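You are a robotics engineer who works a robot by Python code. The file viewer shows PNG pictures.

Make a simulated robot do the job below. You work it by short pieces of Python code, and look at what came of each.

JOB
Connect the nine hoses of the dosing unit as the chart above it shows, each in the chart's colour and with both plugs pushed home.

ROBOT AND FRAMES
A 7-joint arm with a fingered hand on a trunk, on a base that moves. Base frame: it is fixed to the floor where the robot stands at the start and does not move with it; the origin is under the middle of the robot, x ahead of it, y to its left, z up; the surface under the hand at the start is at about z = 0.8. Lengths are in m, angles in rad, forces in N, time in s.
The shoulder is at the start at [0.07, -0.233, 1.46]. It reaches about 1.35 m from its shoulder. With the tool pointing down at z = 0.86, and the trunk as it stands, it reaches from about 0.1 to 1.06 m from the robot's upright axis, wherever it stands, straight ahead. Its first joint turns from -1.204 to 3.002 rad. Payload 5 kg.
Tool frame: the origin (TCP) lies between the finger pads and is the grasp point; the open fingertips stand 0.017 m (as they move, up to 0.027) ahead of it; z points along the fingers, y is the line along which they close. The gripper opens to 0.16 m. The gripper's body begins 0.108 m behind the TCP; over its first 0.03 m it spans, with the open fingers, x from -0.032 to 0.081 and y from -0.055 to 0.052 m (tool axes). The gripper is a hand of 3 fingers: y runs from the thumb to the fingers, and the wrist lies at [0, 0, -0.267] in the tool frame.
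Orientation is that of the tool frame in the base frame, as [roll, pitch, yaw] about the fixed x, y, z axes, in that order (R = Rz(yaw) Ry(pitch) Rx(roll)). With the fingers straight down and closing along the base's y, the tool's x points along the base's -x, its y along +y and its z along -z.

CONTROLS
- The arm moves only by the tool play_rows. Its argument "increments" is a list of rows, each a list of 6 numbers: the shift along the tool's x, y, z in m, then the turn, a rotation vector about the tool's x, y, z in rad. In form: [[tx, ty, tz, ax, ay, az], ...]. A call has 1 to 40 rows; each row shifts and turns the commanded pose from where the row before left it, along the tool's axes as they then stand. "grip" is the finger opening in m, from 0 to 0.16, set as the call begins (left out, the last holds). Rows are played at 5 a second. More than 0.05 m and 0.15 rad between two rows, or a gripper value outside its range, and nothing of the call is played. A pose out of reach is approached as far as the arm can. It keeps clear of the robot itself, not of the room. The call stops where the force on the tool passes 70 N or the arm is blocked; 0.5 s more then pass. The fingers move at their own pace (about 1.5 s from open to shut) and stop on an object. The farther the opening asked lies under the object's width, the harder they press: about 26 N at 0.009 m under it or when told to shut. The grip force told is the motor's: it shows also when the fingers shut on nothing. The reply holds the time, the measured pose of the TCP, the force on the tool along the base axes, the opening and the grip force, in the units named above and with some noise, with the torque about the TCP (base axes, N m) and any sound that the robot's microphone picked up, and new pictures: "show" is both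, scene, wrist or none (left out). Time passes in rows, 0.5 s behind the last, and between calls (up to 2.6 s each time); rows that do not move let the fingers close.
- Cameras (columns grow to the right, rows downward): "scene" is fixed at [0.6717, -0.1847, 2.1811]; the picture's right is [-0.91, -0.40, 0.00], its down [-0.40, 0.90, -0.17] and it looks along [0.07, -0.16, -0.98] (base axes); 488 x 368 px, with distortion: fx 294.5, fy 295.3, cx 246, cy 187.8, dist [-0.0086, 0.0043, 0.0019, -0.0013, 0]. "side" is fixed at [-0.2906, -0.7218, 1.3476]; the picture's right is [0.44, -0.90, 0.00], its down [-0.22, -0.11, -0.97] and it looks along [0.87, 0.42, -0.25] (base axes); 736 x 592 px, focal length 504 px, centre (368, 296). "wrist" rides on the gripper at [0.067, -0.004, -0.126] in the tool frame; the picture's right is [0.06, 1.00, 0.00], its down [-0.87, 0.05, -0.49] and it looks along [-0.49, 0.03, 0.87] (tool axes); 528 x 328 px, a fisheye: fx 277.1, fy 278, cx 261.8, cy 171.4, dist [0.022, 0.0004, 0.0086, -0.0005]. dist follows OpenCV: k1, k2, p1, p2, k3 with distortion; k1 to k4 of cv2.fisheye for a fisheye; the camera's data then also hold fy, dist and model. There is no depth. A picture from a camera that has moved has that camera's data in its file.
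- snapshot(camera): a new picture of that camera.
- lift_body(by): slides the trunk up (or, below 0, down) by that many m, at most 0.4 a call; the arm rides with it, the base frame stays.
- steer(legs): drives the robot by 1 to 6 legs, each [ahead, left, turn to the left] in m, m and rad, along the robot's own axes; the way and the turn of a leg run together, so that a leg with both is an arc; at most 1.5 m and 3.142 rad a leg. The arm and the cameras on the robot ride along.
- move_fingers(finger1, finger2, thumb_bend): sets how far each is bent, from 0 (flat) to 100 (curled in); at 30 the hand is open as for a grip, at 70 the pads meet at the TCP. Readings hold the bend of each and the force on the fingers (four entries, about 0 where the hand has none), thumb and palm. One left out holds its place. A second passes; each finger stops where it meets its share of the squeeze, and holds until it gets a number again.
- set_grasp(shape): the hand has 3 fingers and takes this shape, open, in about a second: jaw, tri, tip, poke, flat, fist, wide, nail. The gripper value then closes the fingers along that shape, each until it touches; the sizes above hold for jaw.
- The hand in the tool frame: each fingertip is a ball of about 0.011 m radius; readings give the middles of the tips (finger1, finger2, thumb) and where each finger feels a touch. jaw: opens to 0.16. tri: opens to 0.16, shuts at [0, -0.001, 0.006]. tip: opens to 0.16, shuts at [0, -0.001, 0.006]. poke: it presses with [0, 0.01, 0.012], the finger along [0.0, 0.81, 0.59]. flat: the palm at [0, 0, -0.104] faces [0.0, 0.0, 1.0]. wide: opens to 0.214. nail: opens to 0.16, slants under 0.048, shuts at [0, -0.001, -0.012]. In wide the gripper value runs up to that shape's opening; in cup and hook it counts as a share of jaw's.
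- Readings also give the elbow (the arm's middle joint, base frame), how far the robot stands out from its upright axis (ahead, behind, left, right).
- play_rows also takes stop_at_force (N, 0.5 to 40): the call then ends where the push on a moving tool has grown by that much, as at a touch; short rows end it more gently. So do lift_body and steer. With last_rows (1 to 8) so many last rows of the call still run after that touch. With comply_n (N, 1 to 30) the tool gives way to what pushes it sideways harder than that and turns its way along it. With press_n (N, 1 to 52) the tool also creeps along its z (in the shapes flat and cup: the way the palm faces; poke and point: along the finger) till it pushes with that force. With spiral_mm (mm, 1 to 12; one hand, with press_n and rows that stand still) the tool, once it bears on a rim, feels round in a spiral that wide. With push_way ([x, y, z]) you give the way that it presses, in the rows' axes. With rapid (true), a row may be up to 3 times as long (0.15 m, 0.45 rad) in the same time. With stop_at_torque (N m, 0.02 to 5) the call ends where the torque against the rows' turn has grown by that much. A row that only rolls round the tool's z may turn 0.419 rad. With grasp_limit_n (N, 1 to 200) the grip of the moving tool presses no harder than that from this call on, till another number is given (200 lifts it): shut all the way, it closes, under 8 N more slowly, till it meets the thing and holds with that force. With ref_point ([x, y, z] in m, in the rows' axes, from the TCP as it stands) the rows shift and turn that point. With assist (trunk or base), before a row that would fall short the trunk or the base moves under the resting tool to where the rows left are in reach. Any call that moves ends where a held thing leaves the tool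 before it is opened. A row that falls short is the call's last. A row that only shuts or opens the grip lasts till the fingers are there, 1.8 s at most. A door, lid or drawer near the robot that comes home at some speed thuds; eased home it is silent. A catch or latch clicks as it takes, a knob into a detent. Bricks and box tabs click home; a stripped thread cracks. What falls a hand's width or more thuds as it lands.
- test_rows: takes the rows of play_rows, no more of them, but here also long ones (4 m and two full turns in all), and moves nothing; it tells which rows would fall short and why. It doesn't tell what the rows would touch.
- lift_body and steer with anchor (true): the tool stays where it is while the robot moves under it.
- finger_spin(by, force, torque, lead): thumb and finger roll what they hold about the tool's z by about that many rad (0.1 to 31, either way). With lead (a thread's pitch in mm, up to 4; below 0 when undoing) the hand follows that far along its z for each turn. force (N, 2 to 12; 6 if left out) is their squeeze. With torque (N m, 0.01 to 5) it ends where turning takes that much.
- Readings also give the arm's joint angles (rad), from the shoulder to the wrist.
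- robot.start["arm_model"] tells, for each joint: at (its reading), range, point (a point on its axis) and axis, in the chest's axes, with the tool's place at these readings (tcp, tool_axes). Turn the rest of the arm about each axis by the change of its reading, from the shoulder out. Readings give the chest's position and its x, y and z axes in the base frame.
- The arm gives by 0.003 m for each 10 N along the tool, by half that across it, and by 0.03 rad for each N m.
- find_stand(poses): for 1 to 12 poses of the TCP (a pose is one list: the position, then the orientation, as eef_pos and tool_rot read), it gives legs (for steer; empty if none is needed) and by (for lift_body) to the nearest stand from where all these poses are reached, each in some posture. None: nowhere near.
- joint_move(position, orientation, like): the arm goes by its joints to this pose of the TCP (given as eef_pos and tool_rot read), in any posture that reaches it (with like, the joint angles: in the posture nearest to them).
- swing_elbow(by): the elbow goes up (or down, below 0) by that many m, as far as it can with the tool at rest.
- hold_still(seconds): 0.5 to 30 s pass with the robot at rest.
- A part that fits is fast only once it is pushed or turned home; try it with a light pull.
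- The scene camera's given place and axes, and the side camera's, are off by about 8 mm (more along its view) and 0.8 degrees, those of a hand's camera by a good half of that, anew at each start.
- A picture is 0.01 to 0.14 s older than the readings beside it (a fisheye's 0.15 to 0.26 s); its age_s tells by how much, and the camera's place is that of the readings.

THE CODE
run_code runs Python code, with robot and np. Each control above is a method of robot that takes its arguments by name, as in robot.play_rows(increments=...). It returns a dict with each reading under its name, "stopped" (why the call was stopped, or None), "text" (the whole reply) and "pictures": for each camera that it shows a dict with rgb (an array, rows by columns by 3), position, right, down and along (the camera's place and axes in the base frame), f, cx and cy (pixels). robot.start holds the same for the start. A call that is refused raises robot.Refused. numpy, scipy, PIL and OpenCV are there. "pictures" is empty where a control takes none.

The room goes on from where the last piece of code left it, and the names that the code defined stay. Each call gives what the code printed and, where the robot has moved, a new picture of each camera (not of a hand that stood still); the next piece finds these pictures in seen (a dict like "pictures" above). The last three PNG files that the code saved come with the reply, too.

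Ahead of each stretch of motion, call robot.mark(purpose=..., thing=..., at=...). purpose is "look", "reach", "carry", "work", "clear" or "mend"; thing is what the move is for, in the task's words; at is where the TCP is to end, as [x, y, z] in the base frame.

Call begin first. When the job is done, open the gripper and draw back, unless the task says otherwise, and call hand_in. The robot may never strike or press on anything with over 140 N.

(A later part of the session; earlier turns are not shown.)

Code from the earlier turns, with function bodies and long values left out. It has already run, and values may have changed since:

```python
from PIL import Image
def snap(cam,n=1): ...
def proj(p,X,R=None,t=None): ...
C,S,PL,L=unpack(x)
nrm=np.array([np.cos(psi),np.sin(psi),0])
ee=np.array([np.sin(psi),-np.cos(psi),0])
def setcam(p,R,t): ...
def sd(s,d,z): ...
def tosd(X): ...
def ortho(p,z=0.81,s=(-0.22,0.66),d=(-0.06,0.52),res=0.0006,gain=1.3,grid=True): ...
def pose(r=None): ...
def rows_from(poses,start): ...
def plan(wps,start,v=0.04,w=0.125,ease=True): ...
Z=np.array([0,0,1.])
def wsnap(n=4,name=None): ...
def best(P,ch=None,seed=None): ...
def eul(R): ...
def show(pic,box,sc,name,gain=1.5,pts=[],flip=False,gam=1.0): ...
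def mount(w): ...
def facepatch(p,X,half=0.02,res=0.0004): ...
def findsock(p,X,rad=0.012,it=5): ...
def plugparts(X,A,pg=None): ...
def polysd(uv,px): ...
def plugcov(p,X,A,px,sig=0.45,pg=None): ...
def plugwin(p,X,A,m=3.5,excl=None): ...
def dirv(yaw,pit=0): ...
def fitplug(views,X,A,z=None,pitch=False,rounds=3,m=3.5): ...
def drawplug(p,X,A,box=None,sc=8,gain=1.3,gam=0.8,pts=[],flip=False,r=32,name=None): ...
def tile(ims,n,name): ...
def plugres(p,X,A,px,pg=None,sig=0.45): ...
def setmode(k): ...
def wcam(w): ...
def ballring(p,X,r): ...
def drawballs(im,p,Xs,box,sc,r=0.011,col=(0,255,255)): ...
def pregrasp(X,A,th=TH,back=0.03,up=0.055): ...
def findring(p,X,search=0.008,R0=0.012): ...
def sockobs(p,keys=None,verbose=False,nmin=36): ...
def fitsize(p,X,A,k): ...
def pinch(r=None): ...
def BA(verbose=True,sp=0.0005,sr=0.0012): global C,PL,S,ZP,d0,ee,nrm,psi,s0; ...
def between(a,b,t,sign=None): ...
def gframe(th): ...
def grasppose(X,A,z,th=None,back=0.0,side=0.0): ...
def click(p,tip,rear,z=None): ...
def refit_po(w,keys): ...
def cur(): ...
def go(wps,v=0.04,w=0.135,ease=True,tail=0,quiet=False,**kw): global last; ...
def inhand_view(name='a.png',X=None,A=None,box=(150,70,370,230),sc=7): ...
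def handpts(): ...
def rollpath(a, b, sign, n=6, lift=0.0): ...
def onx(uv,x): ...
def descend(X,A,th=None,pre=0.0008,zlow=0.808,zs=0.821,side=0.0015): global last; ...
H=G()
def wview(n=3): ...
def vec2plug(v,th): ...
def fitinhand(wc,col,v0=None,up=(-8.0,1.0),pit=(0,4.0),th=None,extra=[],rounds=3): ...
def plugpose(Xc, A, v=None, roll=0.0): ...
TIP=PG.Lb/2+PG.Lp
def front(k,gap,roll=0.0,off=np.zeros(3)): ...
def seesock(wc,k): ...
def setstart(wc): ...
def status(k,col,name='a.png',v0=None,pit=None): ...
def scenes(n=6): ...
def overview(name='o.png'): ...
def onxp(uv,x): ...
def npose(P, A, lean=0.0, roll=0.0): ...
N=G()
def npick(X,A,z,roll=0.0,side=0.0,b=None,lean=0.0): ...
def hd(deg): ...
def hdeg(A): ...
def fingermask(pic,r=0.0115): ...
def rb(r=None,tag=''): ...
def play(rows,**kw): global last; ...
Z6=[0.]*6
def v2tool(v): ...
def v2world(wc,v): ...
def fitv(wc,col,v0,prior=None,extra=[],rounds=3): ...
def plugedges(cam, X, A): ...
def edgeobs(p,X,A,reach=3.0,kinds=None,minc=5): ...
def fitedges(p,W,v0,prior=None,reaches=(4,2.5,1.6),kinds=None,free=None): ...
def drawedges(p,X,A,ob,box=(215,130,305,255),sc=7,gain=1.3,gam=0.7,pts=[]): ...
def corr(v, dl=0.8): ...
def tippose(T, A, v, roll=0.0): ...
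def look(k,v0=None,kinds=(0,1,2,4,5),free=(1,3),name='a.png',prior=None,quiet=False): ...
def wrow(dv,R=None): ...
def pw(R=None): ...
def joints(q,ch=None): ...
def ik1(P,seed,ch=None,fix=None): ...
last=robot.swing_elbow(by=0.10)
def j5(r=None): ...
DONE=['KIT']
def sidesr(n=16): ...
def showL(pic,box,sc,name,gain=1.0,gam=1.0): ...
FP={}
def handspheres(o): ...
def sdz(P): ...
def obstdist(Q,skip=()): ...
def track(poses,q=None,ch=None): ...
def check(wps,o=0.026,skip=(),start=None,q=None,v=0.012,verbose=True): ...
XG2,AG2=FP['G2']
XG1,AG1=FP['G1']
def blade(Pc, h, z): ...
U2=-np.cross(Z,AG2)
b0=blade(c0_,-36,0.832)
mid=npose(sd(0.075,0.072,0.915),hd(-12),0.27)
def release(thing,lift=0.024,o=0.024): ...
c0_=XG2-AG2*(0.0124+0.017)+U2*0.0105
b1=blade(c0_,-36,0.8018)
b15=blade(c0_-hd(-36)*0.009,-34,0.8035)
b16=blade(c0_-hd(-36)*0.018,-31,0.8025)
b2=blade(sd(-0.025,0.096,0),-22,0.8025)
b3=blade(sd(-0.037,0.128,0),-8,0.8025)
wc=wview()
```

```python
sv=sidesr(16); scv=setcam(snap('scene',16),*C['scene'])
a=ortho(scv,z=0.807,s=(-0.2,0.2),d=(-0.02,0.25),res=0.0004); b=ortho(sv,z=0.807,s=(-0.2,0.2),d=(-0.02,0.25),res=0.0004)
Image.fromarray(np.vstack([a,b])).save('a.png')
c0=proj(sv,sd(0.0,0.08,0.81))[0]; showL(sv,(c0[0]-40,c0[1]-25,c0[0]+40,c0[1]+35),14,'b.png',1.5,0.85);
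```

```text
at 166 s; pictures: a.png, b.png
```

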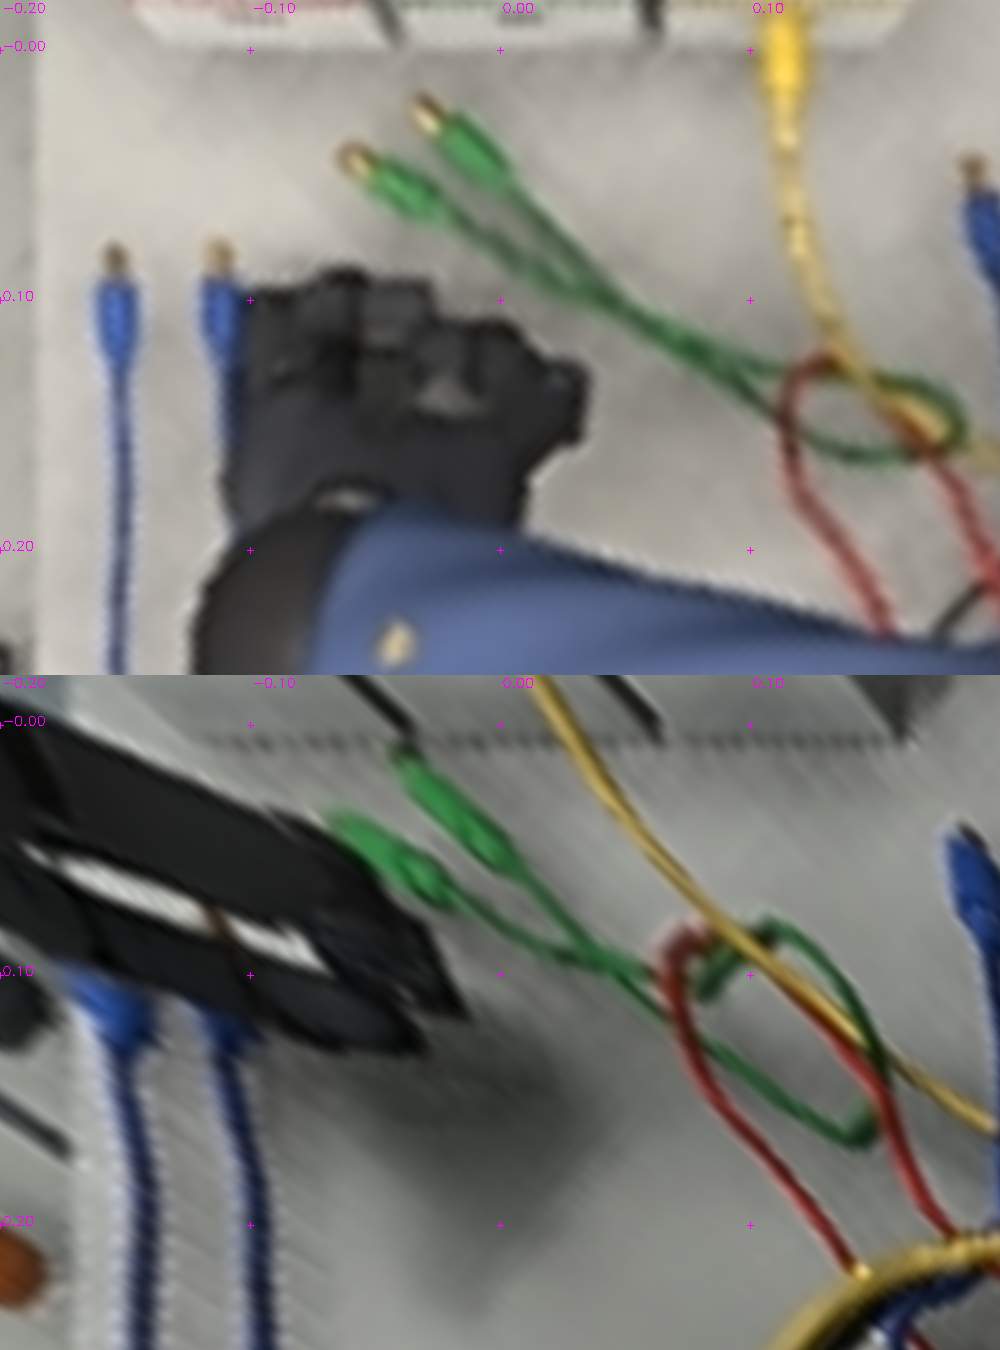

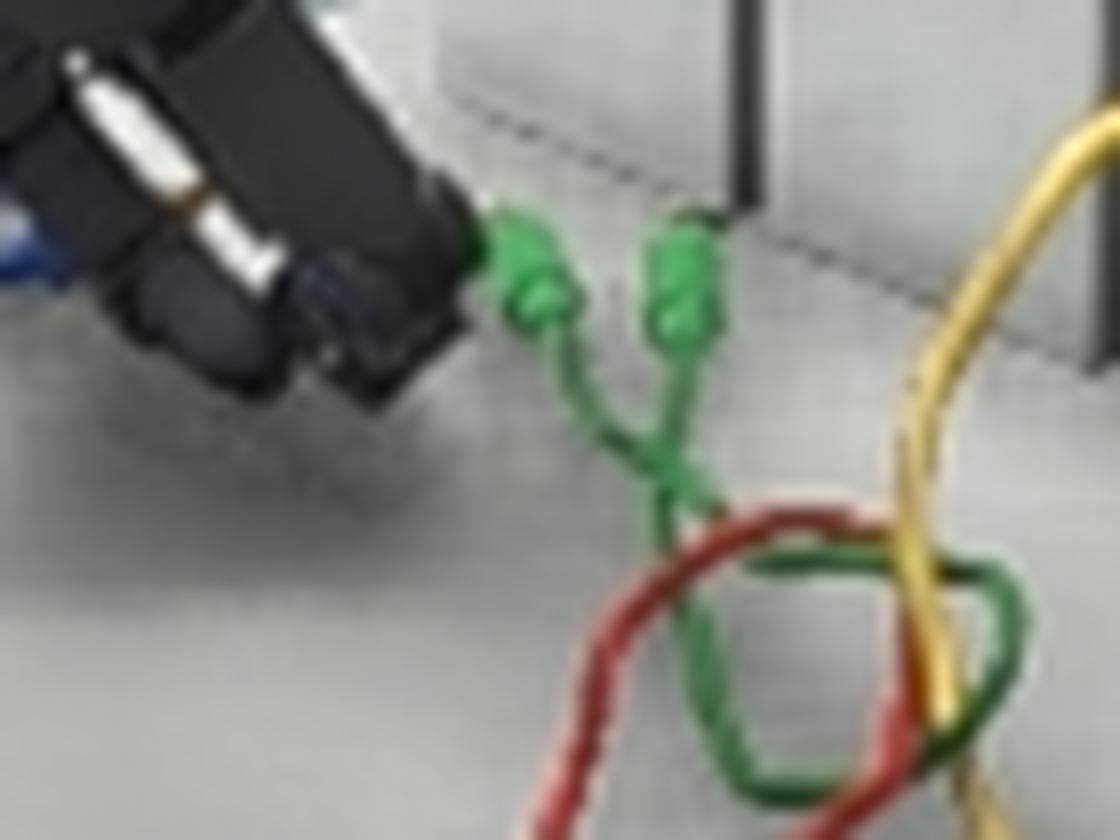

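```python
setmode('G')
for k,X0,h in(('G1',sd(-0.012,0.04,ZP),44),('G2',sd(-0.038,0.056,ZP),59)):
    r_=fitplug([scv,sv],X0,hd(h),z=ZP); FP[k]=r_[:2]; print(k,tosd(r_[0]),hdeg(r_[1]),r_[2])
N.v=np.array([12.5,-1.6,-2.6,1.0,-9.4]); N.dl=4.0
def homepose(k,roll,gap=-0.0142,v=None): return tippose(S[k]-nrm*gap,nrm,corr(N.v if v is None else v,N.dl),roll)
print(tosd(tippose(H.Xs+nrm*0.0142,nrm,corr(H.v,N.dl))[0]),'vs reached',[0.1078,0.0255,0.8833])
print(last['joint angles'])
DONE.append('M1C')
for roll in(-0.2,-0.35,-0.5):
    print(roll); check([homepose('SURF',roll,0.03),homepose('SURF',roll)],o=0.024,start=homepose('SURF',roll,0.04))
print('G1 pick'); P=npick(sd(0.0,0.05,ZP),hd(25),0.806,lean=0.15); check([P],o=0.035,start=(P[0]+Z*0.03-nrm*0.02,P[1]))
DONE.remove('M1C')
for roll in(0,0.25): print('SURF free',roll); check([homepose('SURF',roll,0.03),homepose('SURF',roll)],o=0.024,start=homepose('SURF',roll,0.04))
```

```text
G1 [-0.0124  0.0407  0.8085] 46.8229641207132 0.19128152598927628
G2 [-0.0394  0.056   0.8085] 57.93954601635511 0.207930521868124
[0.1079 0.0241 0.883 ] vs reached [0.1078, 0.0255, 0.8833]
[1.349, 0.628, -2.136, 1.569, -0.787, -0.698, 1.4]
-0.2
5 steps; {'tanks': (1, 'frontf', 4), 'mixers': (15, 'palm-135', 4), 'water': (5, 'j5', 4), 'M1C': (11, 'palm-135', 4)} q end [ 1.46  0.55 -2.09  1.23 -1.1  -0.15  1.1 ] min margin j5 0.35 j5 [-0.057  0.074  1.234]
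-0.35
5 steps; {'tanks': (1, 'frontf', 4), 'mixers': (15, 'palm-135', 4), 'water': (2, 'j5', 4)} q end [ 1.43  0.47 -2.07  1.13 -1.24 -0.2   1.1 ] min margin j5 0.20 j5 [-0.106  0.069  1.221]
-0.5
5 steps; {'tanks': (1, 'frontf', 4), 'mixers': (16, 'palm-135', 4), 'water': (21, 'j5', 4)} q end [ 1.38  0.38 -2.05  1.01 -1.38 -0.26  1.08] min margin j5 0.06 j5 [-0.152  0.064  1.2  ]
G1 pick
4 steps; {'tanks': (21, 'thumb', 3), 'KIT': (16, 'thumb', 1), 'M1C': (24, 'palm-215', 3), 'table': (5, 'rearf', 3)} q end [ 1.46  0.62 -2.29  1.31 -0.67 -0.    0.71] min margin j3 0.28 j5 [0.028 0.11  1.163]
SURF free 0
5 steps; {'tanks': (1, 'frontf', 4), 'mixers': (14, 'palm-135', 4), 'water': (11, 'j5', 4)} q end [ 1.48  0.66 -2.11  1.31 -0.9  -0.07  1.08] min margin j3 0.46 j5 [0.011 0.08  1.24 ]
SURF free 0.25
5 steps; {'tanks': (1, 'frontf', 4), 'mixers': (14, 'palm-135', 4), 'water': (20, 'j5', 4), 'KIT': (20, 'thumb', 4)} q end [ 1.48  0.78 -2.13  1.37 -0.64  0.04  1.06] min margin j3 0.43 j5 [0.093 0.089 1.229]
at 166 s; pictures: none, as the robot has not moved
```

```python
XG2,AG2=FP['G2']
def hosepose(z,side=0.0): return npick(XG2,AG2,z,roll=-0.21,b=0.047,side=side)
pre=hosepose(0.83,0.0035); P=hosepose(0.8045,0.0035)
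mid=between(cur(),pre,0.45); mid=(mid[0]+Z*0.016,mid[1])
check([mid,pre,P],o=0.018)
robot.mark(purpose='mend',thing='green plug that lies against its twin',at=[float(v) for v in P[0]])
setstart(wc); go([mid,pre],v=0.03,tail=3,grip=0.018)
wc=wview(); r_=fitplug([wc],XG2,AG2,z=ZP); print(tosd(r_[0]),hdeg(r_[1]),r_[2])
show(wc,(130,20,400,260),4,'a.png',1.2,gam=0.8,pts=[XG2,P[0]+Z*0.004]);
```

```text
15 steps; {'tanks': (23, 'thumb', 12), 'table': (0, 'rearf', 14)} q end [ 1.5   0.5  -2.39  1.35 -0.78 -0.1   0.28] min margin j3 0.18 j5 [-0.039  0.139  1.159]
 t 169.1 tcp [-0.0008  0.0833  0.8298] F(s,in,z) [ 0.1 -0.5  0.1] ff [0.1, 0.1, 0.0] open 0.0179 tips [[15.0, 18.7, -12.3], [-14.5, 20.1, -11.5], [0.6, -21.3, -13.5]]
[-0.0402  0.0583  0.8085] 59.17561933861765 0.33670224087852263
at 169 s; pictures: scene, wrist, side, a.png
```

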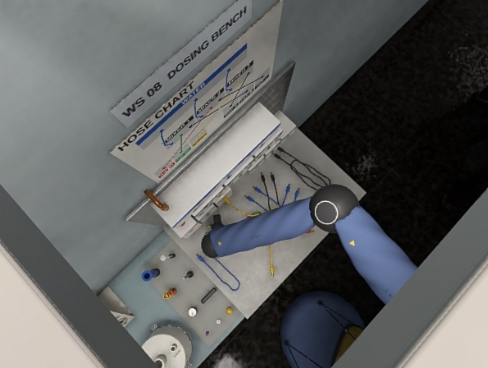

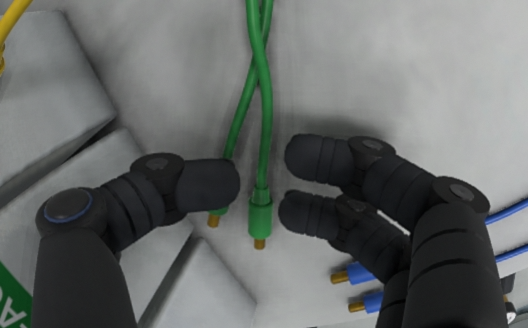

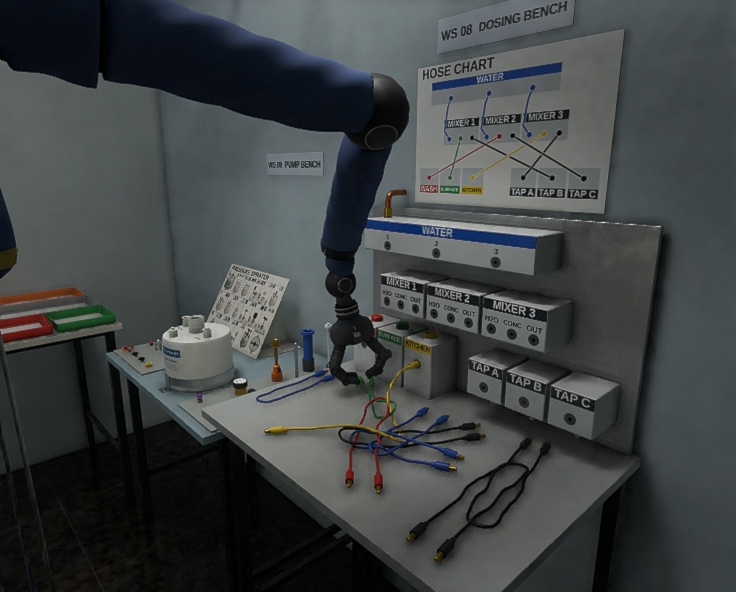

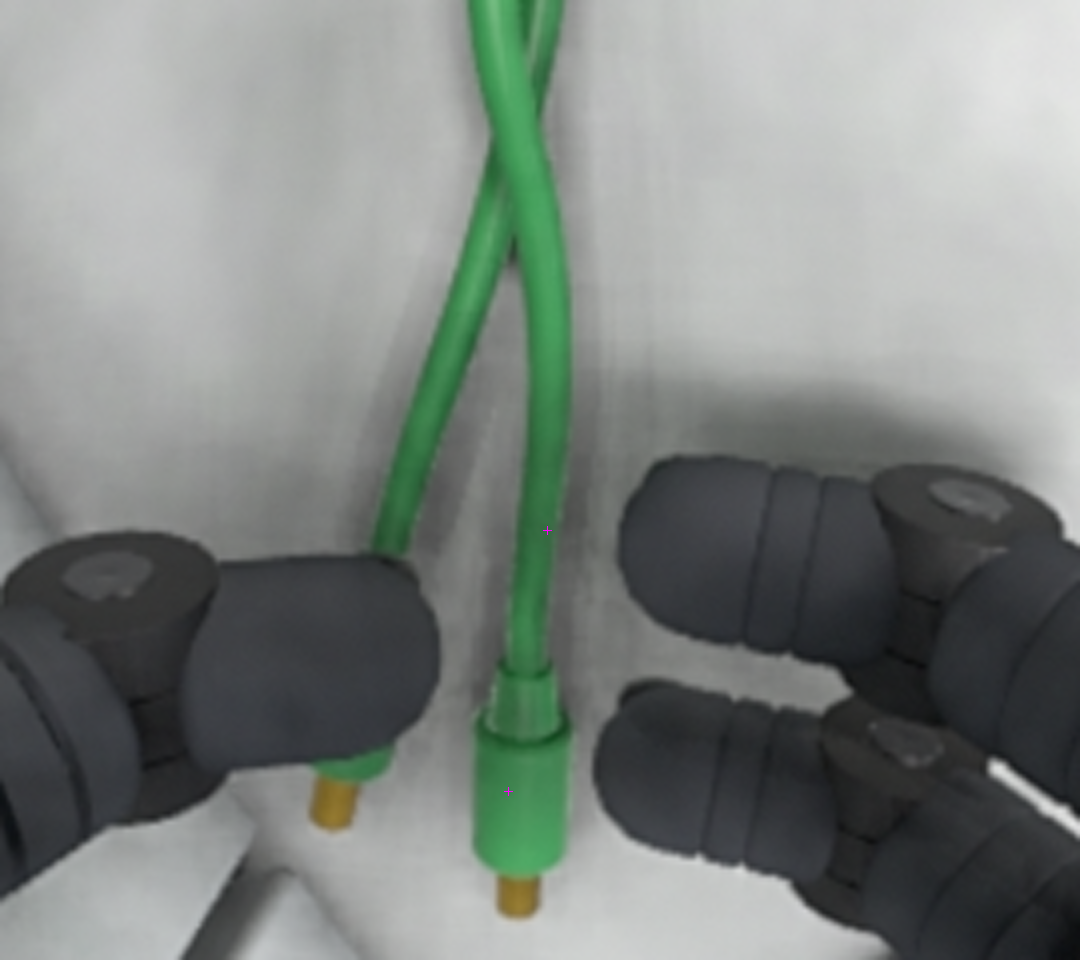

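```python
XG2,AG2=r_[:2]
setstart(wc); go([hosepose(0.812,0.002)],v=0.012,quiet=True); go([hosepose(0.8055,0.002)],v=0.003,ease=False,stop_at_force=3)
play([Z6],grip=0.0,grasp_limit_n=5)
wc=wview(); show(wc,(130,20,400,260),4,'a.png',1.2,gam=0.8);
```

```text
t 170.9 tcp [0.0002 0.0845 0.8065] F(s,in,z) [-0.7  0.6 -0.3] ff [0.1, 0.0, 0.0] open 0.0179 tips [[15.0, 18.7, -12.3], [-14.5, 20.1, -11.5], [0.6, -21.3, -13.5]]
 t 172.2 tcp [0.0007 0.0845 0.8048] F(s,in,z) [-0.1  0.1  0. ] ff [0.0, 0.0, 0.0] open 0.0001 tips [[15.2, 6.3, -9.1], [-14.7, 7.4, -10.1], [-0.1, -11.8, -11.1]]
at 173 s; pictures: scene, wrist, side, a.png
```

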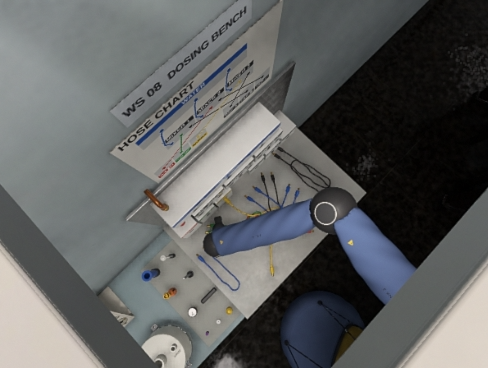

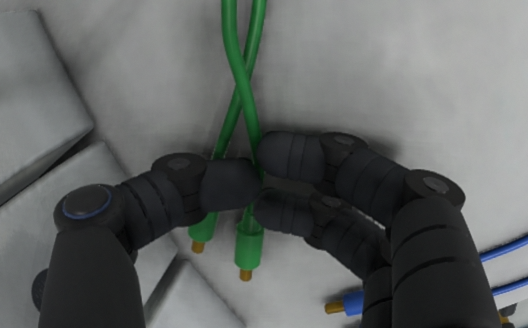

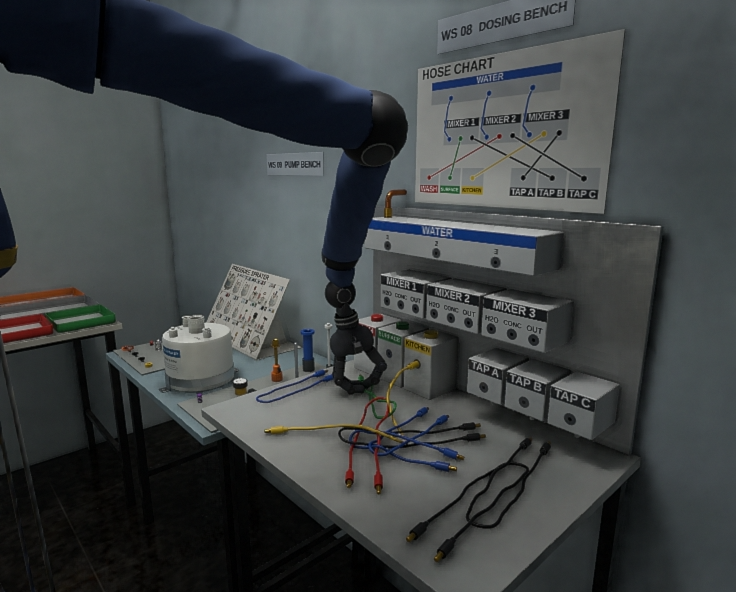

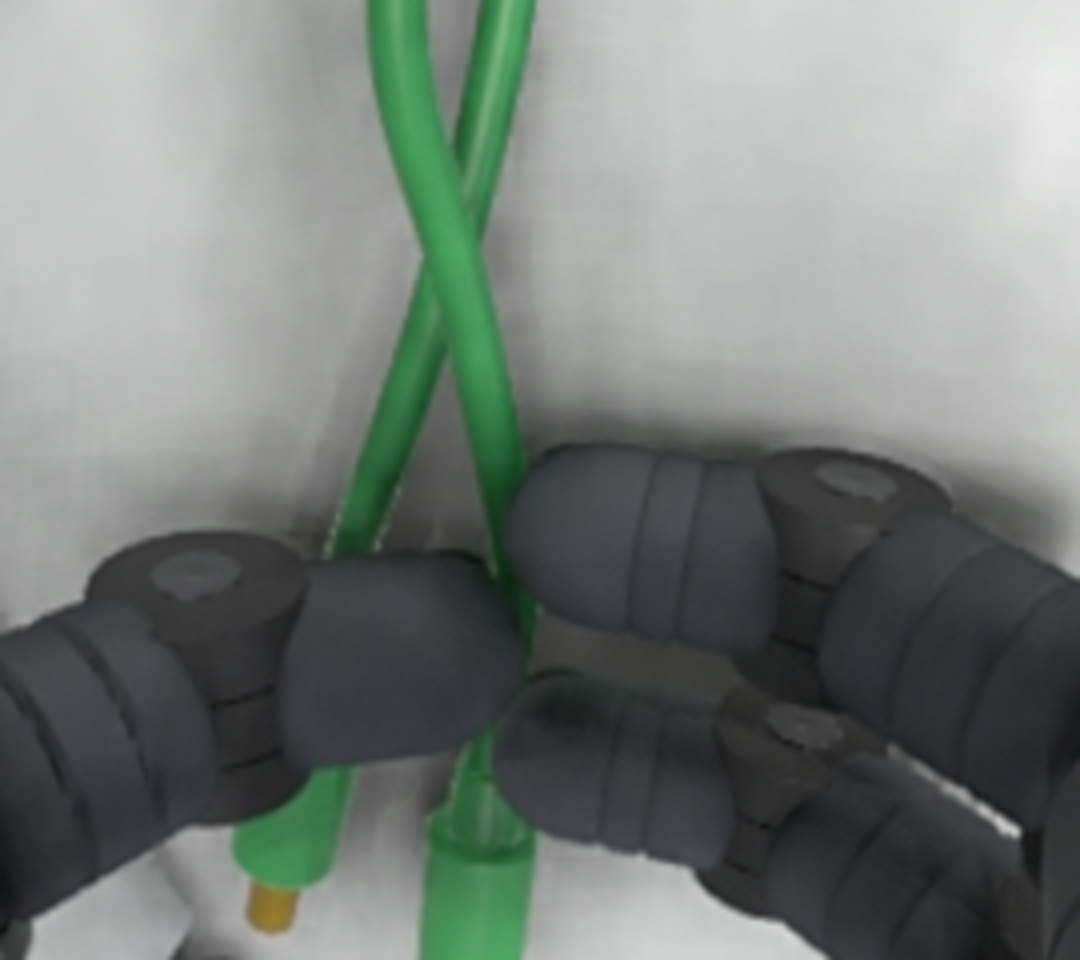

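```python
Xn=sd(-0.050,0.099,ZP); An=hd(66)
P1=npick(XG2,AG2,0.818,roll=-0.2,b=0.047,side=0.006); P2=npick(Xn,An,0.818,roll=-0.08,b=0.047,side=-0.008); P3=npick(Xn,An,0.8075,roll=-0.05,b=0.047)
robot.mark(purpose='mend',thing='green plug laid apart from its twin',at=[float(v) for v in P3[0]])
setstart(wc); go([P1,P2,P3],v=0.012,tail=2)
wc=wview(); show(wc,(130,20,400,320),3.5,'a.png',1.2,gam=0.8,pts=[Xn]);
```

```text
t 174.4 tcp [-0.0051  0.1184  0.8092] F(s,in,z) [ 0.3  0.1 -0. ] ff [0.0, 0.1, 0.1] open 0.0001 tips [[14.4, 7.4, -10.1], [-14.7, 7.4, -10.1], [-0.1, -10.9, -11.6]]
at 175 s; pictures: scene, wrist, side, a.png
```

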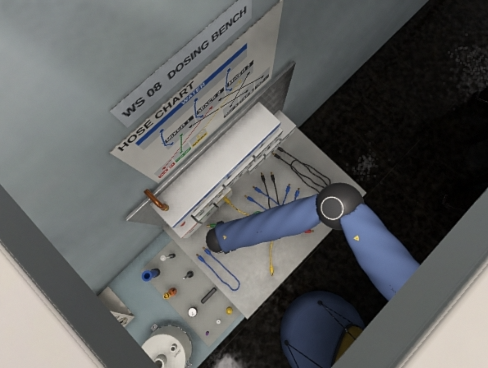

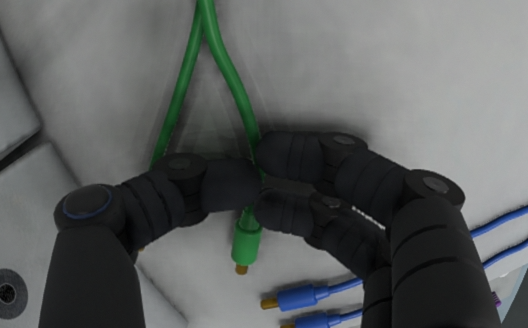

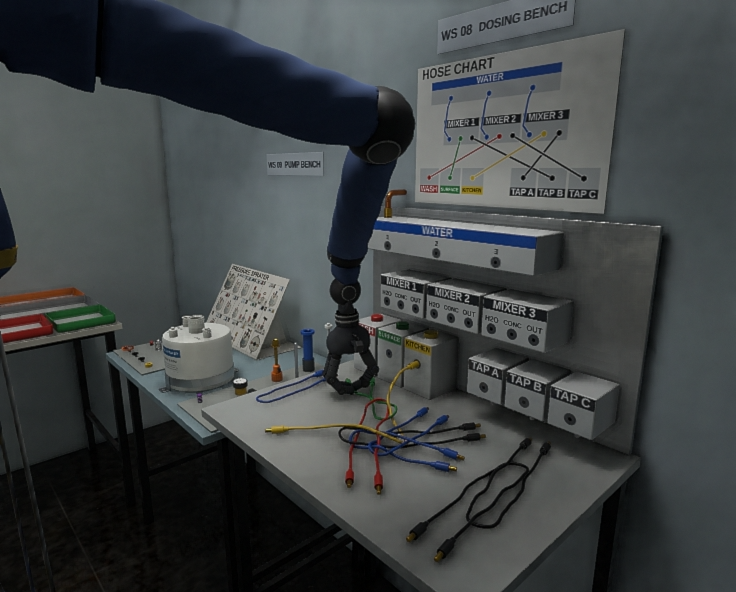

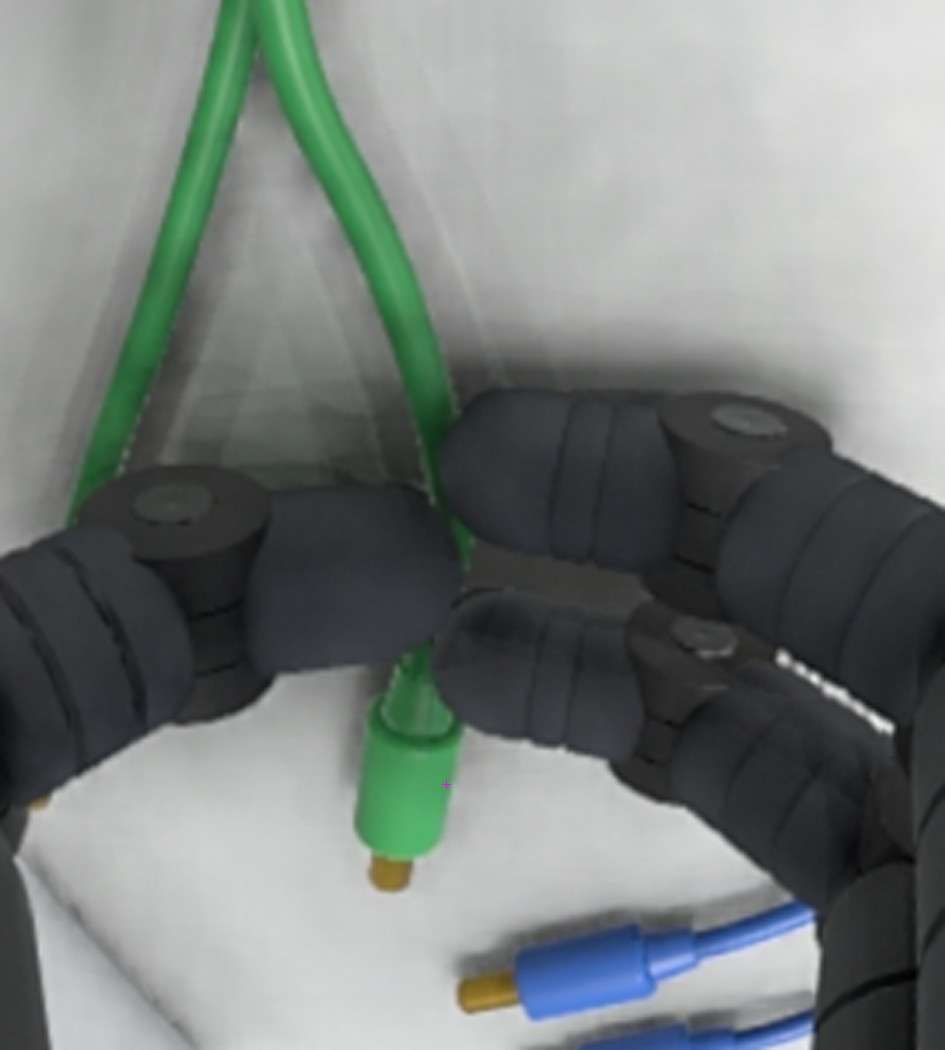

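```python
setmode('G'); X0,A0=click(wc,(242,273),(249,222)); r_=fitplug([wc],X0,A0,z=ZP); print(tosd(r_[0]),hdeg(r_[1]),r_[2])
XG2,AG2=r_[:2]; N.b=0.013
P=npick(XG2,AG2,0.805,roll=-0.1,lean=0.05); Pm=npick(XG2,AG2,0.808,roll=-0.08,lean=0.02,b=0.036)
check([Pm,P])
robot.mark(purpose='reach',thing='first plug of the green hose',at=[float(v) for v in P[0]])
setstart(wc); st=cur()
play([Z6]+rows_from(plan([Pm,P],st,0.009),st)+[Z6]*3,grip=0.027)
wc=wview(); r_=fitplug([wc],XG2,AG2,z=ZP); pt,Rt=wc['tool']; print('in tool',(Rt.T@(r_[0]-pt)*1000).round(1),hdeg(r_[1])-hdeg(-Rt[:,0]),r_[2])
drawplug(wc,*r_[:2],box=(130,90,400,280),sc=4,name='a.png');
```

```text
[-0.0473  0.0933  0.8085] 59.372933054937455 0.4793944750716834
4 steps; {'table': (3, 'rearf', 3)} q end [ 1.35  0.6  -2.06  1.32 -0.9  -0.14  0.09] min margin j3 0.49 j5 [-0.033  0.128  1.164]
 t 177.7 tcp [-0.0353  0.101   0.8047] F(s,in,z) [-0.3  0.  -0. ] ff [0.0, 0.0, 0.0] open 0.0253 tips [[15.3, 24.2, -11.6], [-14.6, 23.4, -11.0], [0.2, -24.8, -13.1]]
in tool [-12.5  -8.8  -3. ] 11.63966345810276 0.154799514364171
at 178 s; pictures: scene, wrist, side, a.png
```

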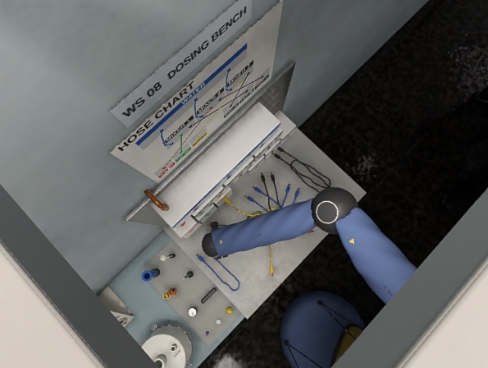

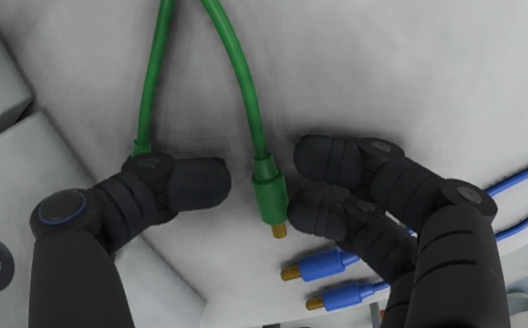

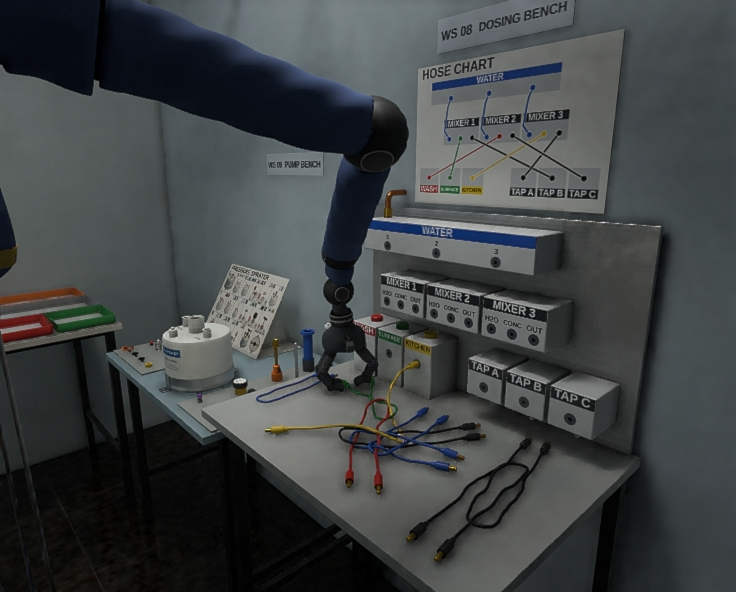

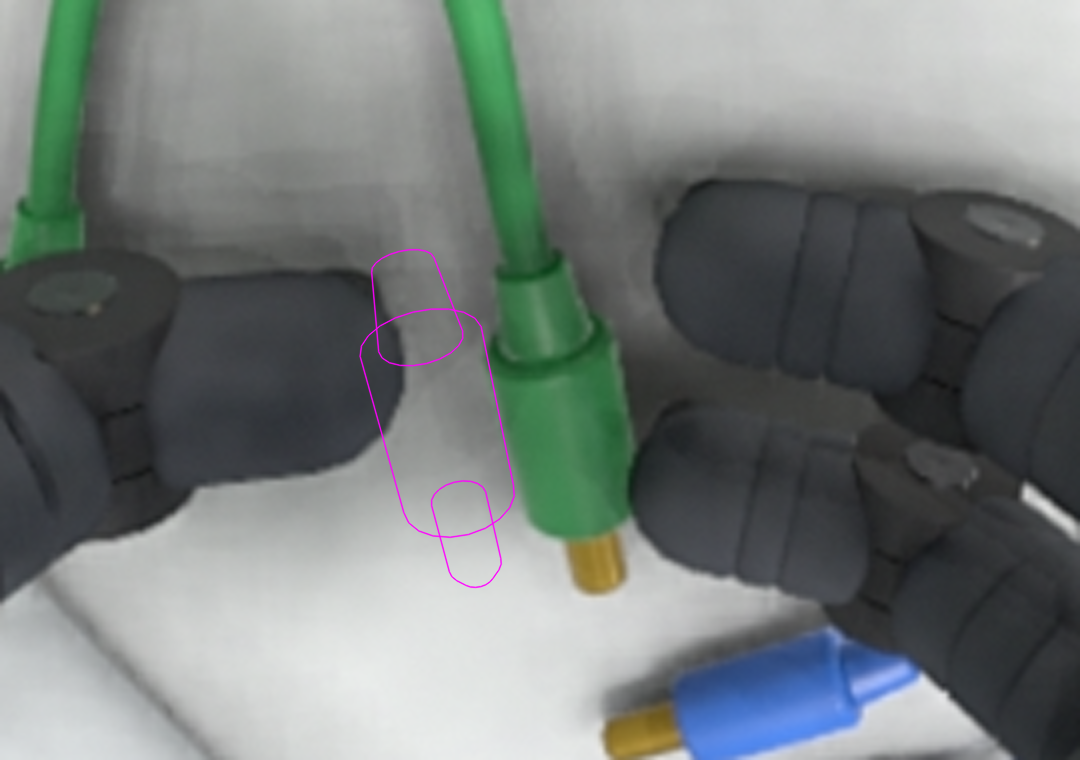

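```python
def fitfree(wc,col,X0,A0,name=None):
    setmode(col); r_=fitplug([wc],X0,A0,z=ZP); X,A=r_[:2]
    W=lambda v:(np.array([v[0]/1000,v[1]/1000,ZP]),dirv(np.radians(v[2]),np.radians(v[3])))
    v,ob,r=fitedges(wc,W,[X[0]*1000,X[1]*1000,np.degrees(np.arctan2(A[1],A[0])),0],prior={3:(0,2.0)},reaches=(2.5,1.6),kinds=(0,1,2,4,5)); X2,A2=W(v)
    pt,Rt=wc['tool']; print('fit',tosd(X2),round(hdeg(A2),1),'pitch',v[3].round(1),'vs area fit',((X2-X)*1000).round(1),round(hdeg(A2)-hdeg(A),1),'res',np.median(np.abs(r)).round(2),len(ob),'in tool',(Rt.T@(X2-pt)*1000).round(1))
    if name: c=proj(wc,X2)[0]; Image.fromarray(drawedges(wc,X2,A2,ob,box=(max(int(c[0])-110,0),max(int(c[1])-70,0),int(c[0])+110,int(c[1])+70),sc=5)).save(name)
    return X2,A2
XG2,AG2=fitfree(wc,'G',*click(wc,(280,237),(262,156)),name='a.png')
```

```text
fit [-0.0496  0.1038  0.8085] 74.4 pitch 1.7 vs area fit [-0.5 -0.6  0. ] 0.2 res 0.13 55 in tool [-10.5   6.9  -4.6]
at 178 s; pictures: a.png
```

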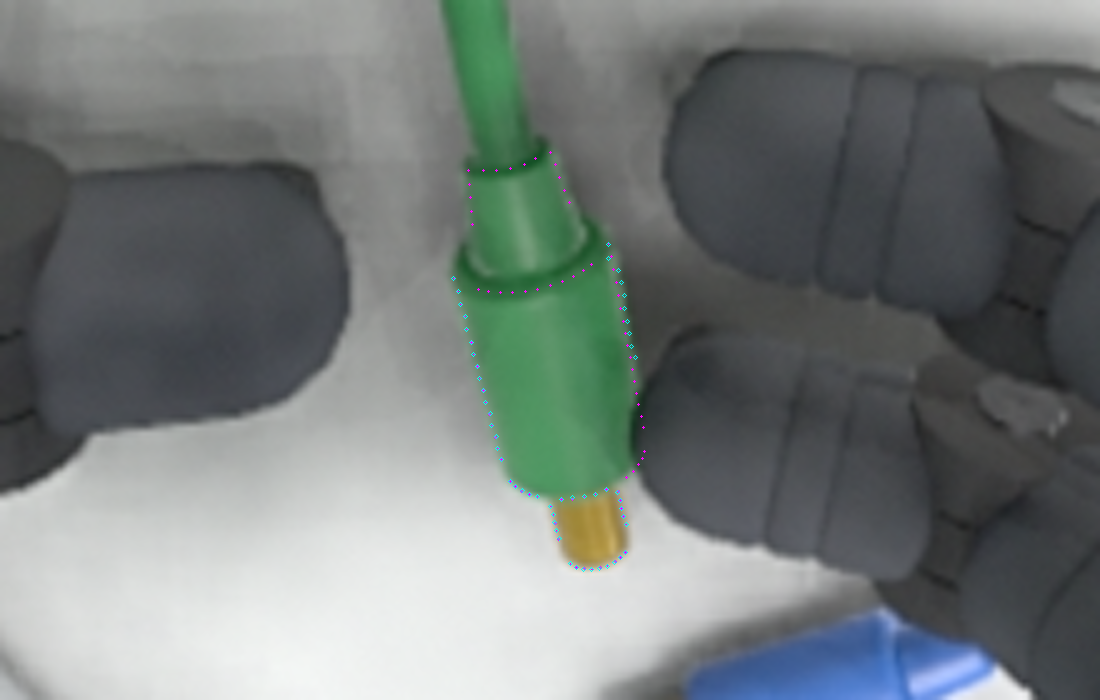

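```python
N.b=0.012
P=npick(XG2,hd(71),0.8045,roll=-0.06,lean=0.05,side=0.001)
setstart(wc); st=cur()
play(rows_from(plan([P],st,0.006,0.11,False),st)+[Z6]*5,grip=0.0,grasp_limit_n=5)
wc0=wview()
robot.mark(purpose='carry',thing='first plug of the green hose to MIXER 1 CONC',at=[float(v) for v in homepose('M1C',0,0.01)[0]])
play([wrow(Z*z) for z in(0.004,0.008,0.008,0.008)]+[Z6]*2,grasp_limit_n=11)
wc=wview(); v,ob,r=fitedges(wc,lambda v:v2world(wc,v),[10,-1.5,-2.6,1,-9],kinds=(0,1,2,3,4,5)); print(v.round(1),len(ob),np.median(np.abs(r)).round(2))
tile([show(wc0,(215,130,305,255),7,None,1.3,gam=0.7),drawedges(wc,*v2world(wc,v),ob)],2,'a.png')
```

```text
t 179.4 tcp [-0.0377  0.1075  0.805 ] F(s,in,z) [-0.1 -0.1  0.5] ff [0.9, 2.6, 3.6] open 0.0055 tips [[15.1, 10.0, -11.5], [-15.6, 14.1, -12.1], [-0.2, -17.4, -13.4]]
  > touch: [[0.0085, 0.0034, -0.0025], [-0.0126, 0.0054, -0.004], [-0.004, -0.0097, -0.0033]]
 t 180.7 tcp [-0.0374  0.1066  0.8315] F(s,in,z) [0.  0.  0.1] ff [3.5, 5.9, 9.4] open 0.0047 tips [[15.1, 10.0, -11.5], [-14.8, 13.6, -11.0], [-0.2, -17.4, -13.4]]
  > touch: [[0.0087, 0.0021, -0.0023], [-0.014, 0.0066, -0.0033], [-0.0039, -0.0091, -0.0025]]
[ 7.3 -0.6 -8.1 -0.  -1.9] 46 0.24
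at 181 s; pictures: scene, wrist, side, a.png
```

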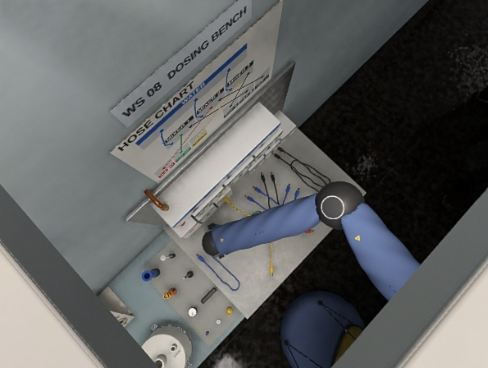

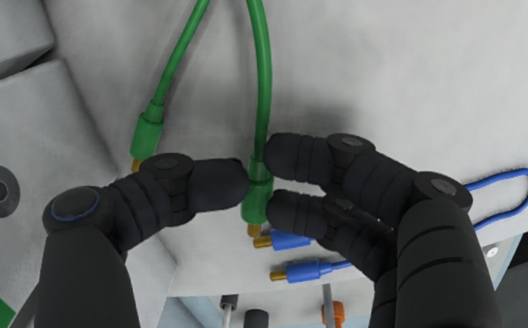

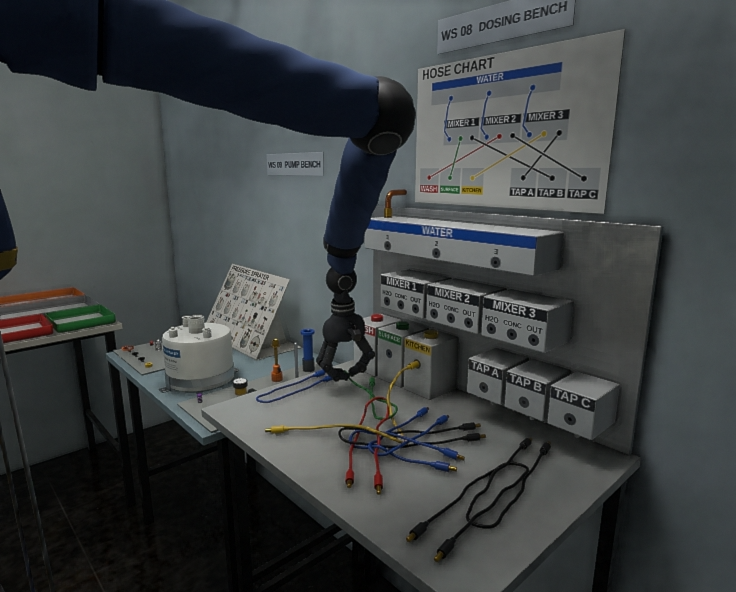

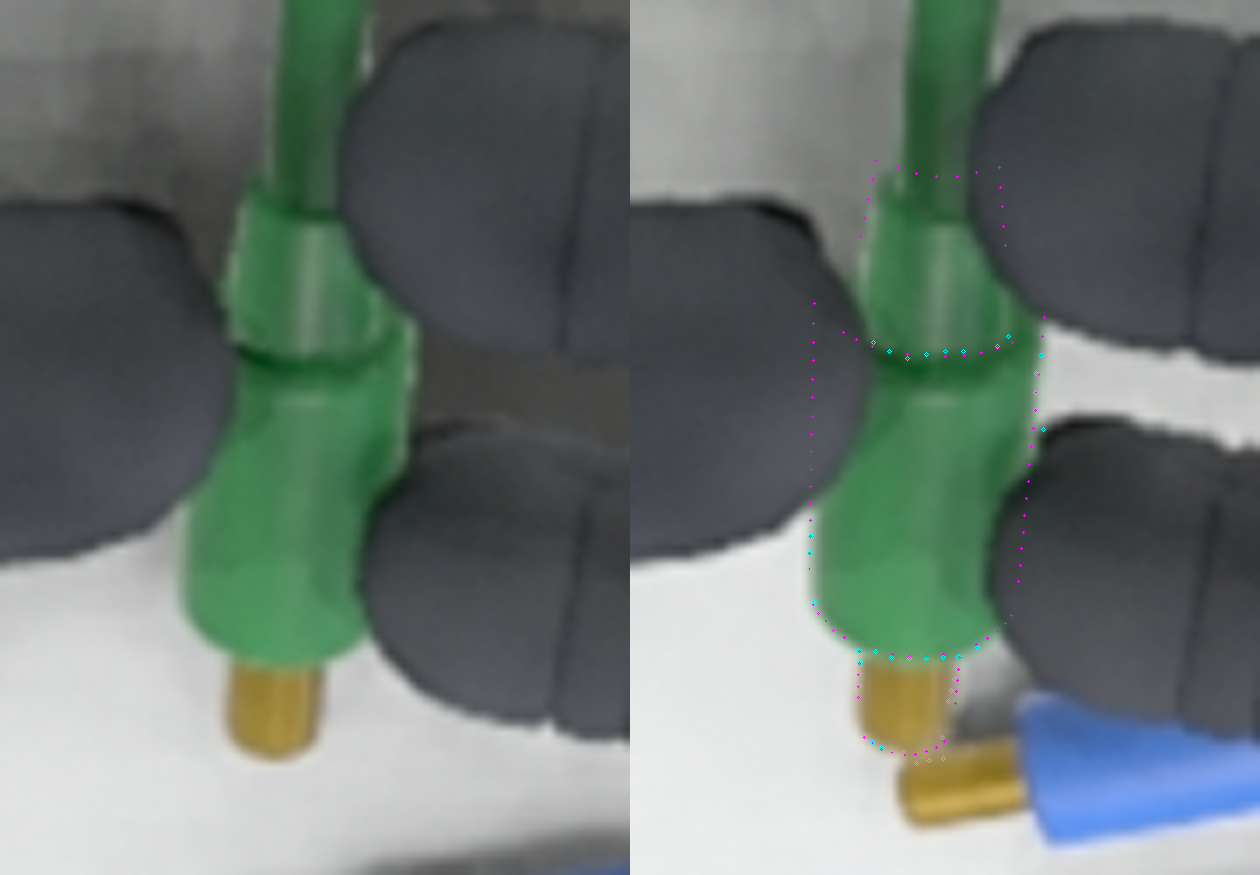

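```python
def tablefit(wc0,v0=(12,-1,-4,0,-3)):
    pt,Rt=wc0['tool']; X,A=v2world(wc0,np.array(v0,float)); d=X-wc0['position']; X=wc0['position']+d*(ZP-wc0['position'][2])/d[2]
    W=lambda v:(np.array([v[0]/1000,v[1]/1000,ZP]),dirv(np.radians(v[2]),np.radians(v[3])))
    v,ob,r=fitedges(wc0,W,[X[0]*1000,X[1]*1000,np.degrees(np.arctan2(A[1],A[0])),0],prior={3:(0,1.5)},reaches=(5,3,1.6),kinds=(0,1,2,4,5)); X,A=W(v)
    x_=Rt.T@(X-pt)*1000; a_=Rt.T@A; u=np.array([-x_[0],x_[1],x_[2],np.degrees(np.arctan2(a_[1],-a_[0])),np.degrees(-np.arcsin(a_[2]))])
    print('on bench v',u.round(1),'world pitch',v[3].round(1),'res',np.median(np.abs(r)).round(2),len(ob)); return u,ob
def handfit(wc,v0,rear=True,tip=True,sp=2.5):
    ks=(0,1,2,4)+((5,) if tip else ())
    v,ob,r=fitedges(wc,lambda v:v2world(wc,v),v0,kinds=ks,free=[1,2,3,4],prior={4:(v0[4],sp*1.5)},reaches=(4,2.5))
    v,ob,r=fitedges(wc,lambda v:v2world(wc,v),v,kinds=ks+((3,7) if rear else ()),free=[1,2,3,4],prior={4:(v0[4],sp)},reaches=(1.5,1.2))
    K=np.array([o[4] for o in ob]); print('in hand v',v.round(1),'res',{int(k_):round(float(r[K==k_].mean()),2) for k_ in set(K)}); return v,ob
u0,ob0=tablefit(wc0); v,ob=handfit(wc,u0)
uY,obY=tablefit(H.w0,(12,-1,-7,0,0))
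tile([drawedges(wc0,*v2world(wc0,u0),ob0),drawedges(wc,*v2world(wc,v),ob)],2,'a.png')
```

```text
on bench v [13.1 -0.1 -2.7 -1.6 -1.9] world pitch 1.2 res 0.26 43
in hand v [13.1 -0.4 -2.1 -1.1 -3.3] res {0: -0.11, 1: -0.06, 2: -0.6, 3: -0.29, 4: 0.11, 5: -0.15, 7: 0.56}
on bench v [12.1 -1.4 -6.4  0.   0.8] world pitch 0.8 res 0.25 44
at 181 s; pictures: a.png
```

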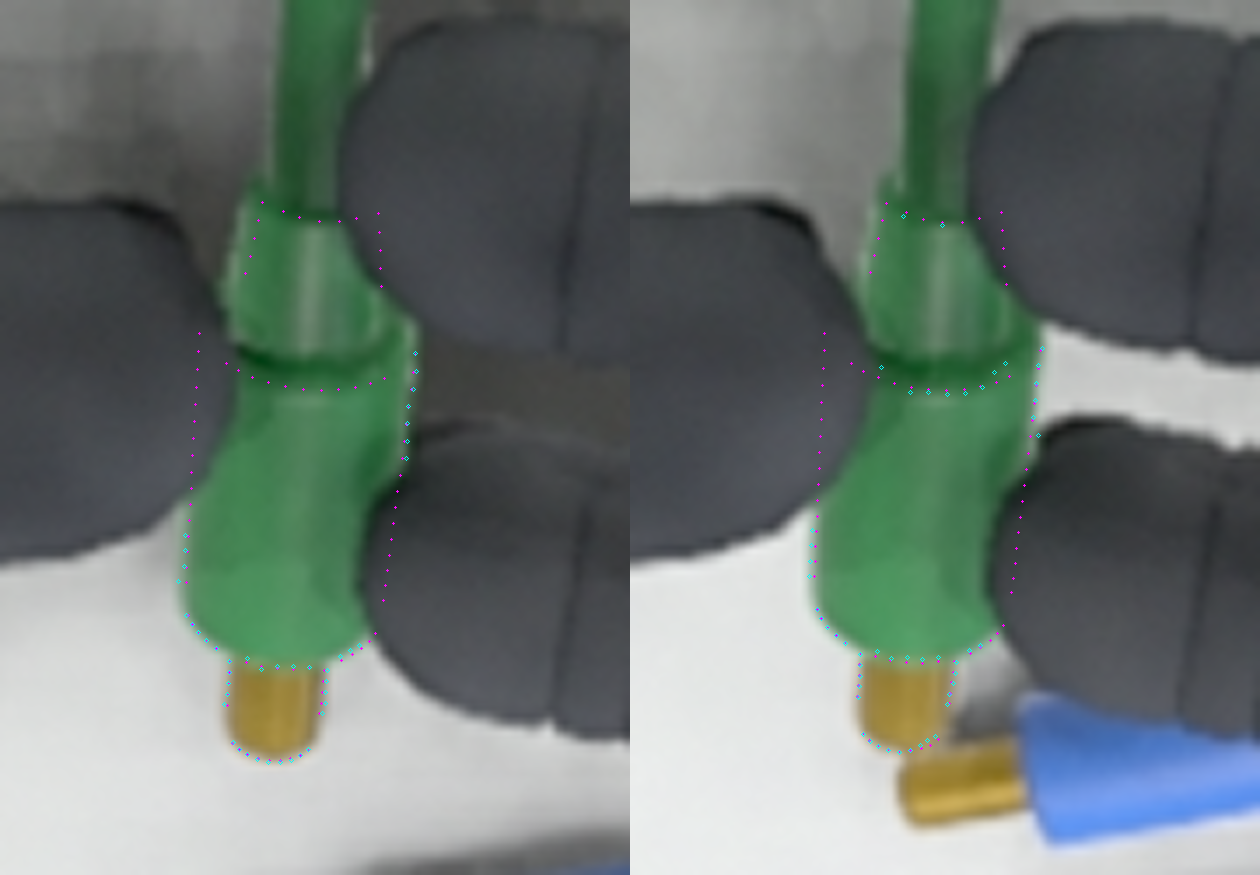

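```python
H.v=v.copy(); H.col='G'
def sockpose(Xs,gap,roll=None,v=None,dz=None):
    v=H.v if v is None else v; roll=H.roll if roll is None else roll
    ex=np.radians(np.clip(6.0+v[4],0,3.0)); A=nrm*np.cos(ex)+Z*np.sin(ex)
    return tippose(Xs-nrm*gap+Z*(H.dz if dz is None else dz),A,v,roll)
H.roll=0.0; H.dz=0.0
def look(k,name='a.png',refit=True,tip=True):
    wc=wview(); v,ob=handfit(wc,H.v,tip=tip,sp=1.5) if refit else (H.v,[])
    f=findring(wc,S[k],search=0.004); Xs=f[0] if f else S[k]; Xp,Ap=v2world(wc,v)
    print('ring',f and (((tosd(f[0])-tosd(S[k]))*1000).round(1),f[2]),'tip-ring',((tosd(Xp+Ap*TIP)-tosd(Xs))*1000).round(1),'dir',np.degrees([Ap@ee,Ap[2]]).round(1),'j5',j5().round(3),'q',np.round(last['joint angles'],2))
    if name: Image.fromarray(drawedges(wc,Xp,Ap,ob,box=(195,130,325,280),sc=6,gain=1.6,pts=[Xs])).save(name)
    return wc,v,Xs
tgt=sockpose(S['M1C'],0.007)
wps=[npose(sd(-0.018,0.115,0.90),hd(50),0.07,-0.03),npose(sd(0.028,0.095,0.99),hd(15),0.09),sockpose(S['M1C'],0.025),tgt]
check(wps+[sockpose(S['M1C'],-0.0142)],o=0.004)
setstart(wc); go(wps,v=0.03,tail=3)
wc,v,Xs=look('M1C')
```

```text
23 steps; {'mixers': (0, 'frontf', 22), 'water': (5, 'palm-150', 22)} q end [ 1.55  0.81 -1.87  1.41 -1.2  -0.06  0.97] min margin j5 0.26 j5 [0.053 0.059 1.381]
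 t 184.1 tcp [0.0511 0.0463 1.0227] F(s,in,z) [ 0.4 -0.8 -1.3] ff [0.1, 9.2, 9.2] open 0.0026 tips [[14.1, 5.1, -14.0], [-14.7, 13.7, -11.1], [0.7, -17.7, -11.7]]
  > touch: [-, [-0.0111, 0.0066, -0.0036], [-0.0076, -0.0089, -0.001]]
in hand v [13.1 -1.3 -4.2 -4.5 -3.2] res {0: 0.17, 1: 0.15, 4: 0.49, 5: 0.2}
ring (array([-0.,  0., -0.]), 38) tip-ring [4.2 6.4 2.8] dir [3.3 2.9] j5 [0.054 0.078 1.382] q [ 1.53  0.83 -1.85  1.48 -1.21 -0.09  1.  ]
at 184 s; pictures: scene, wrist, side, a.png
```

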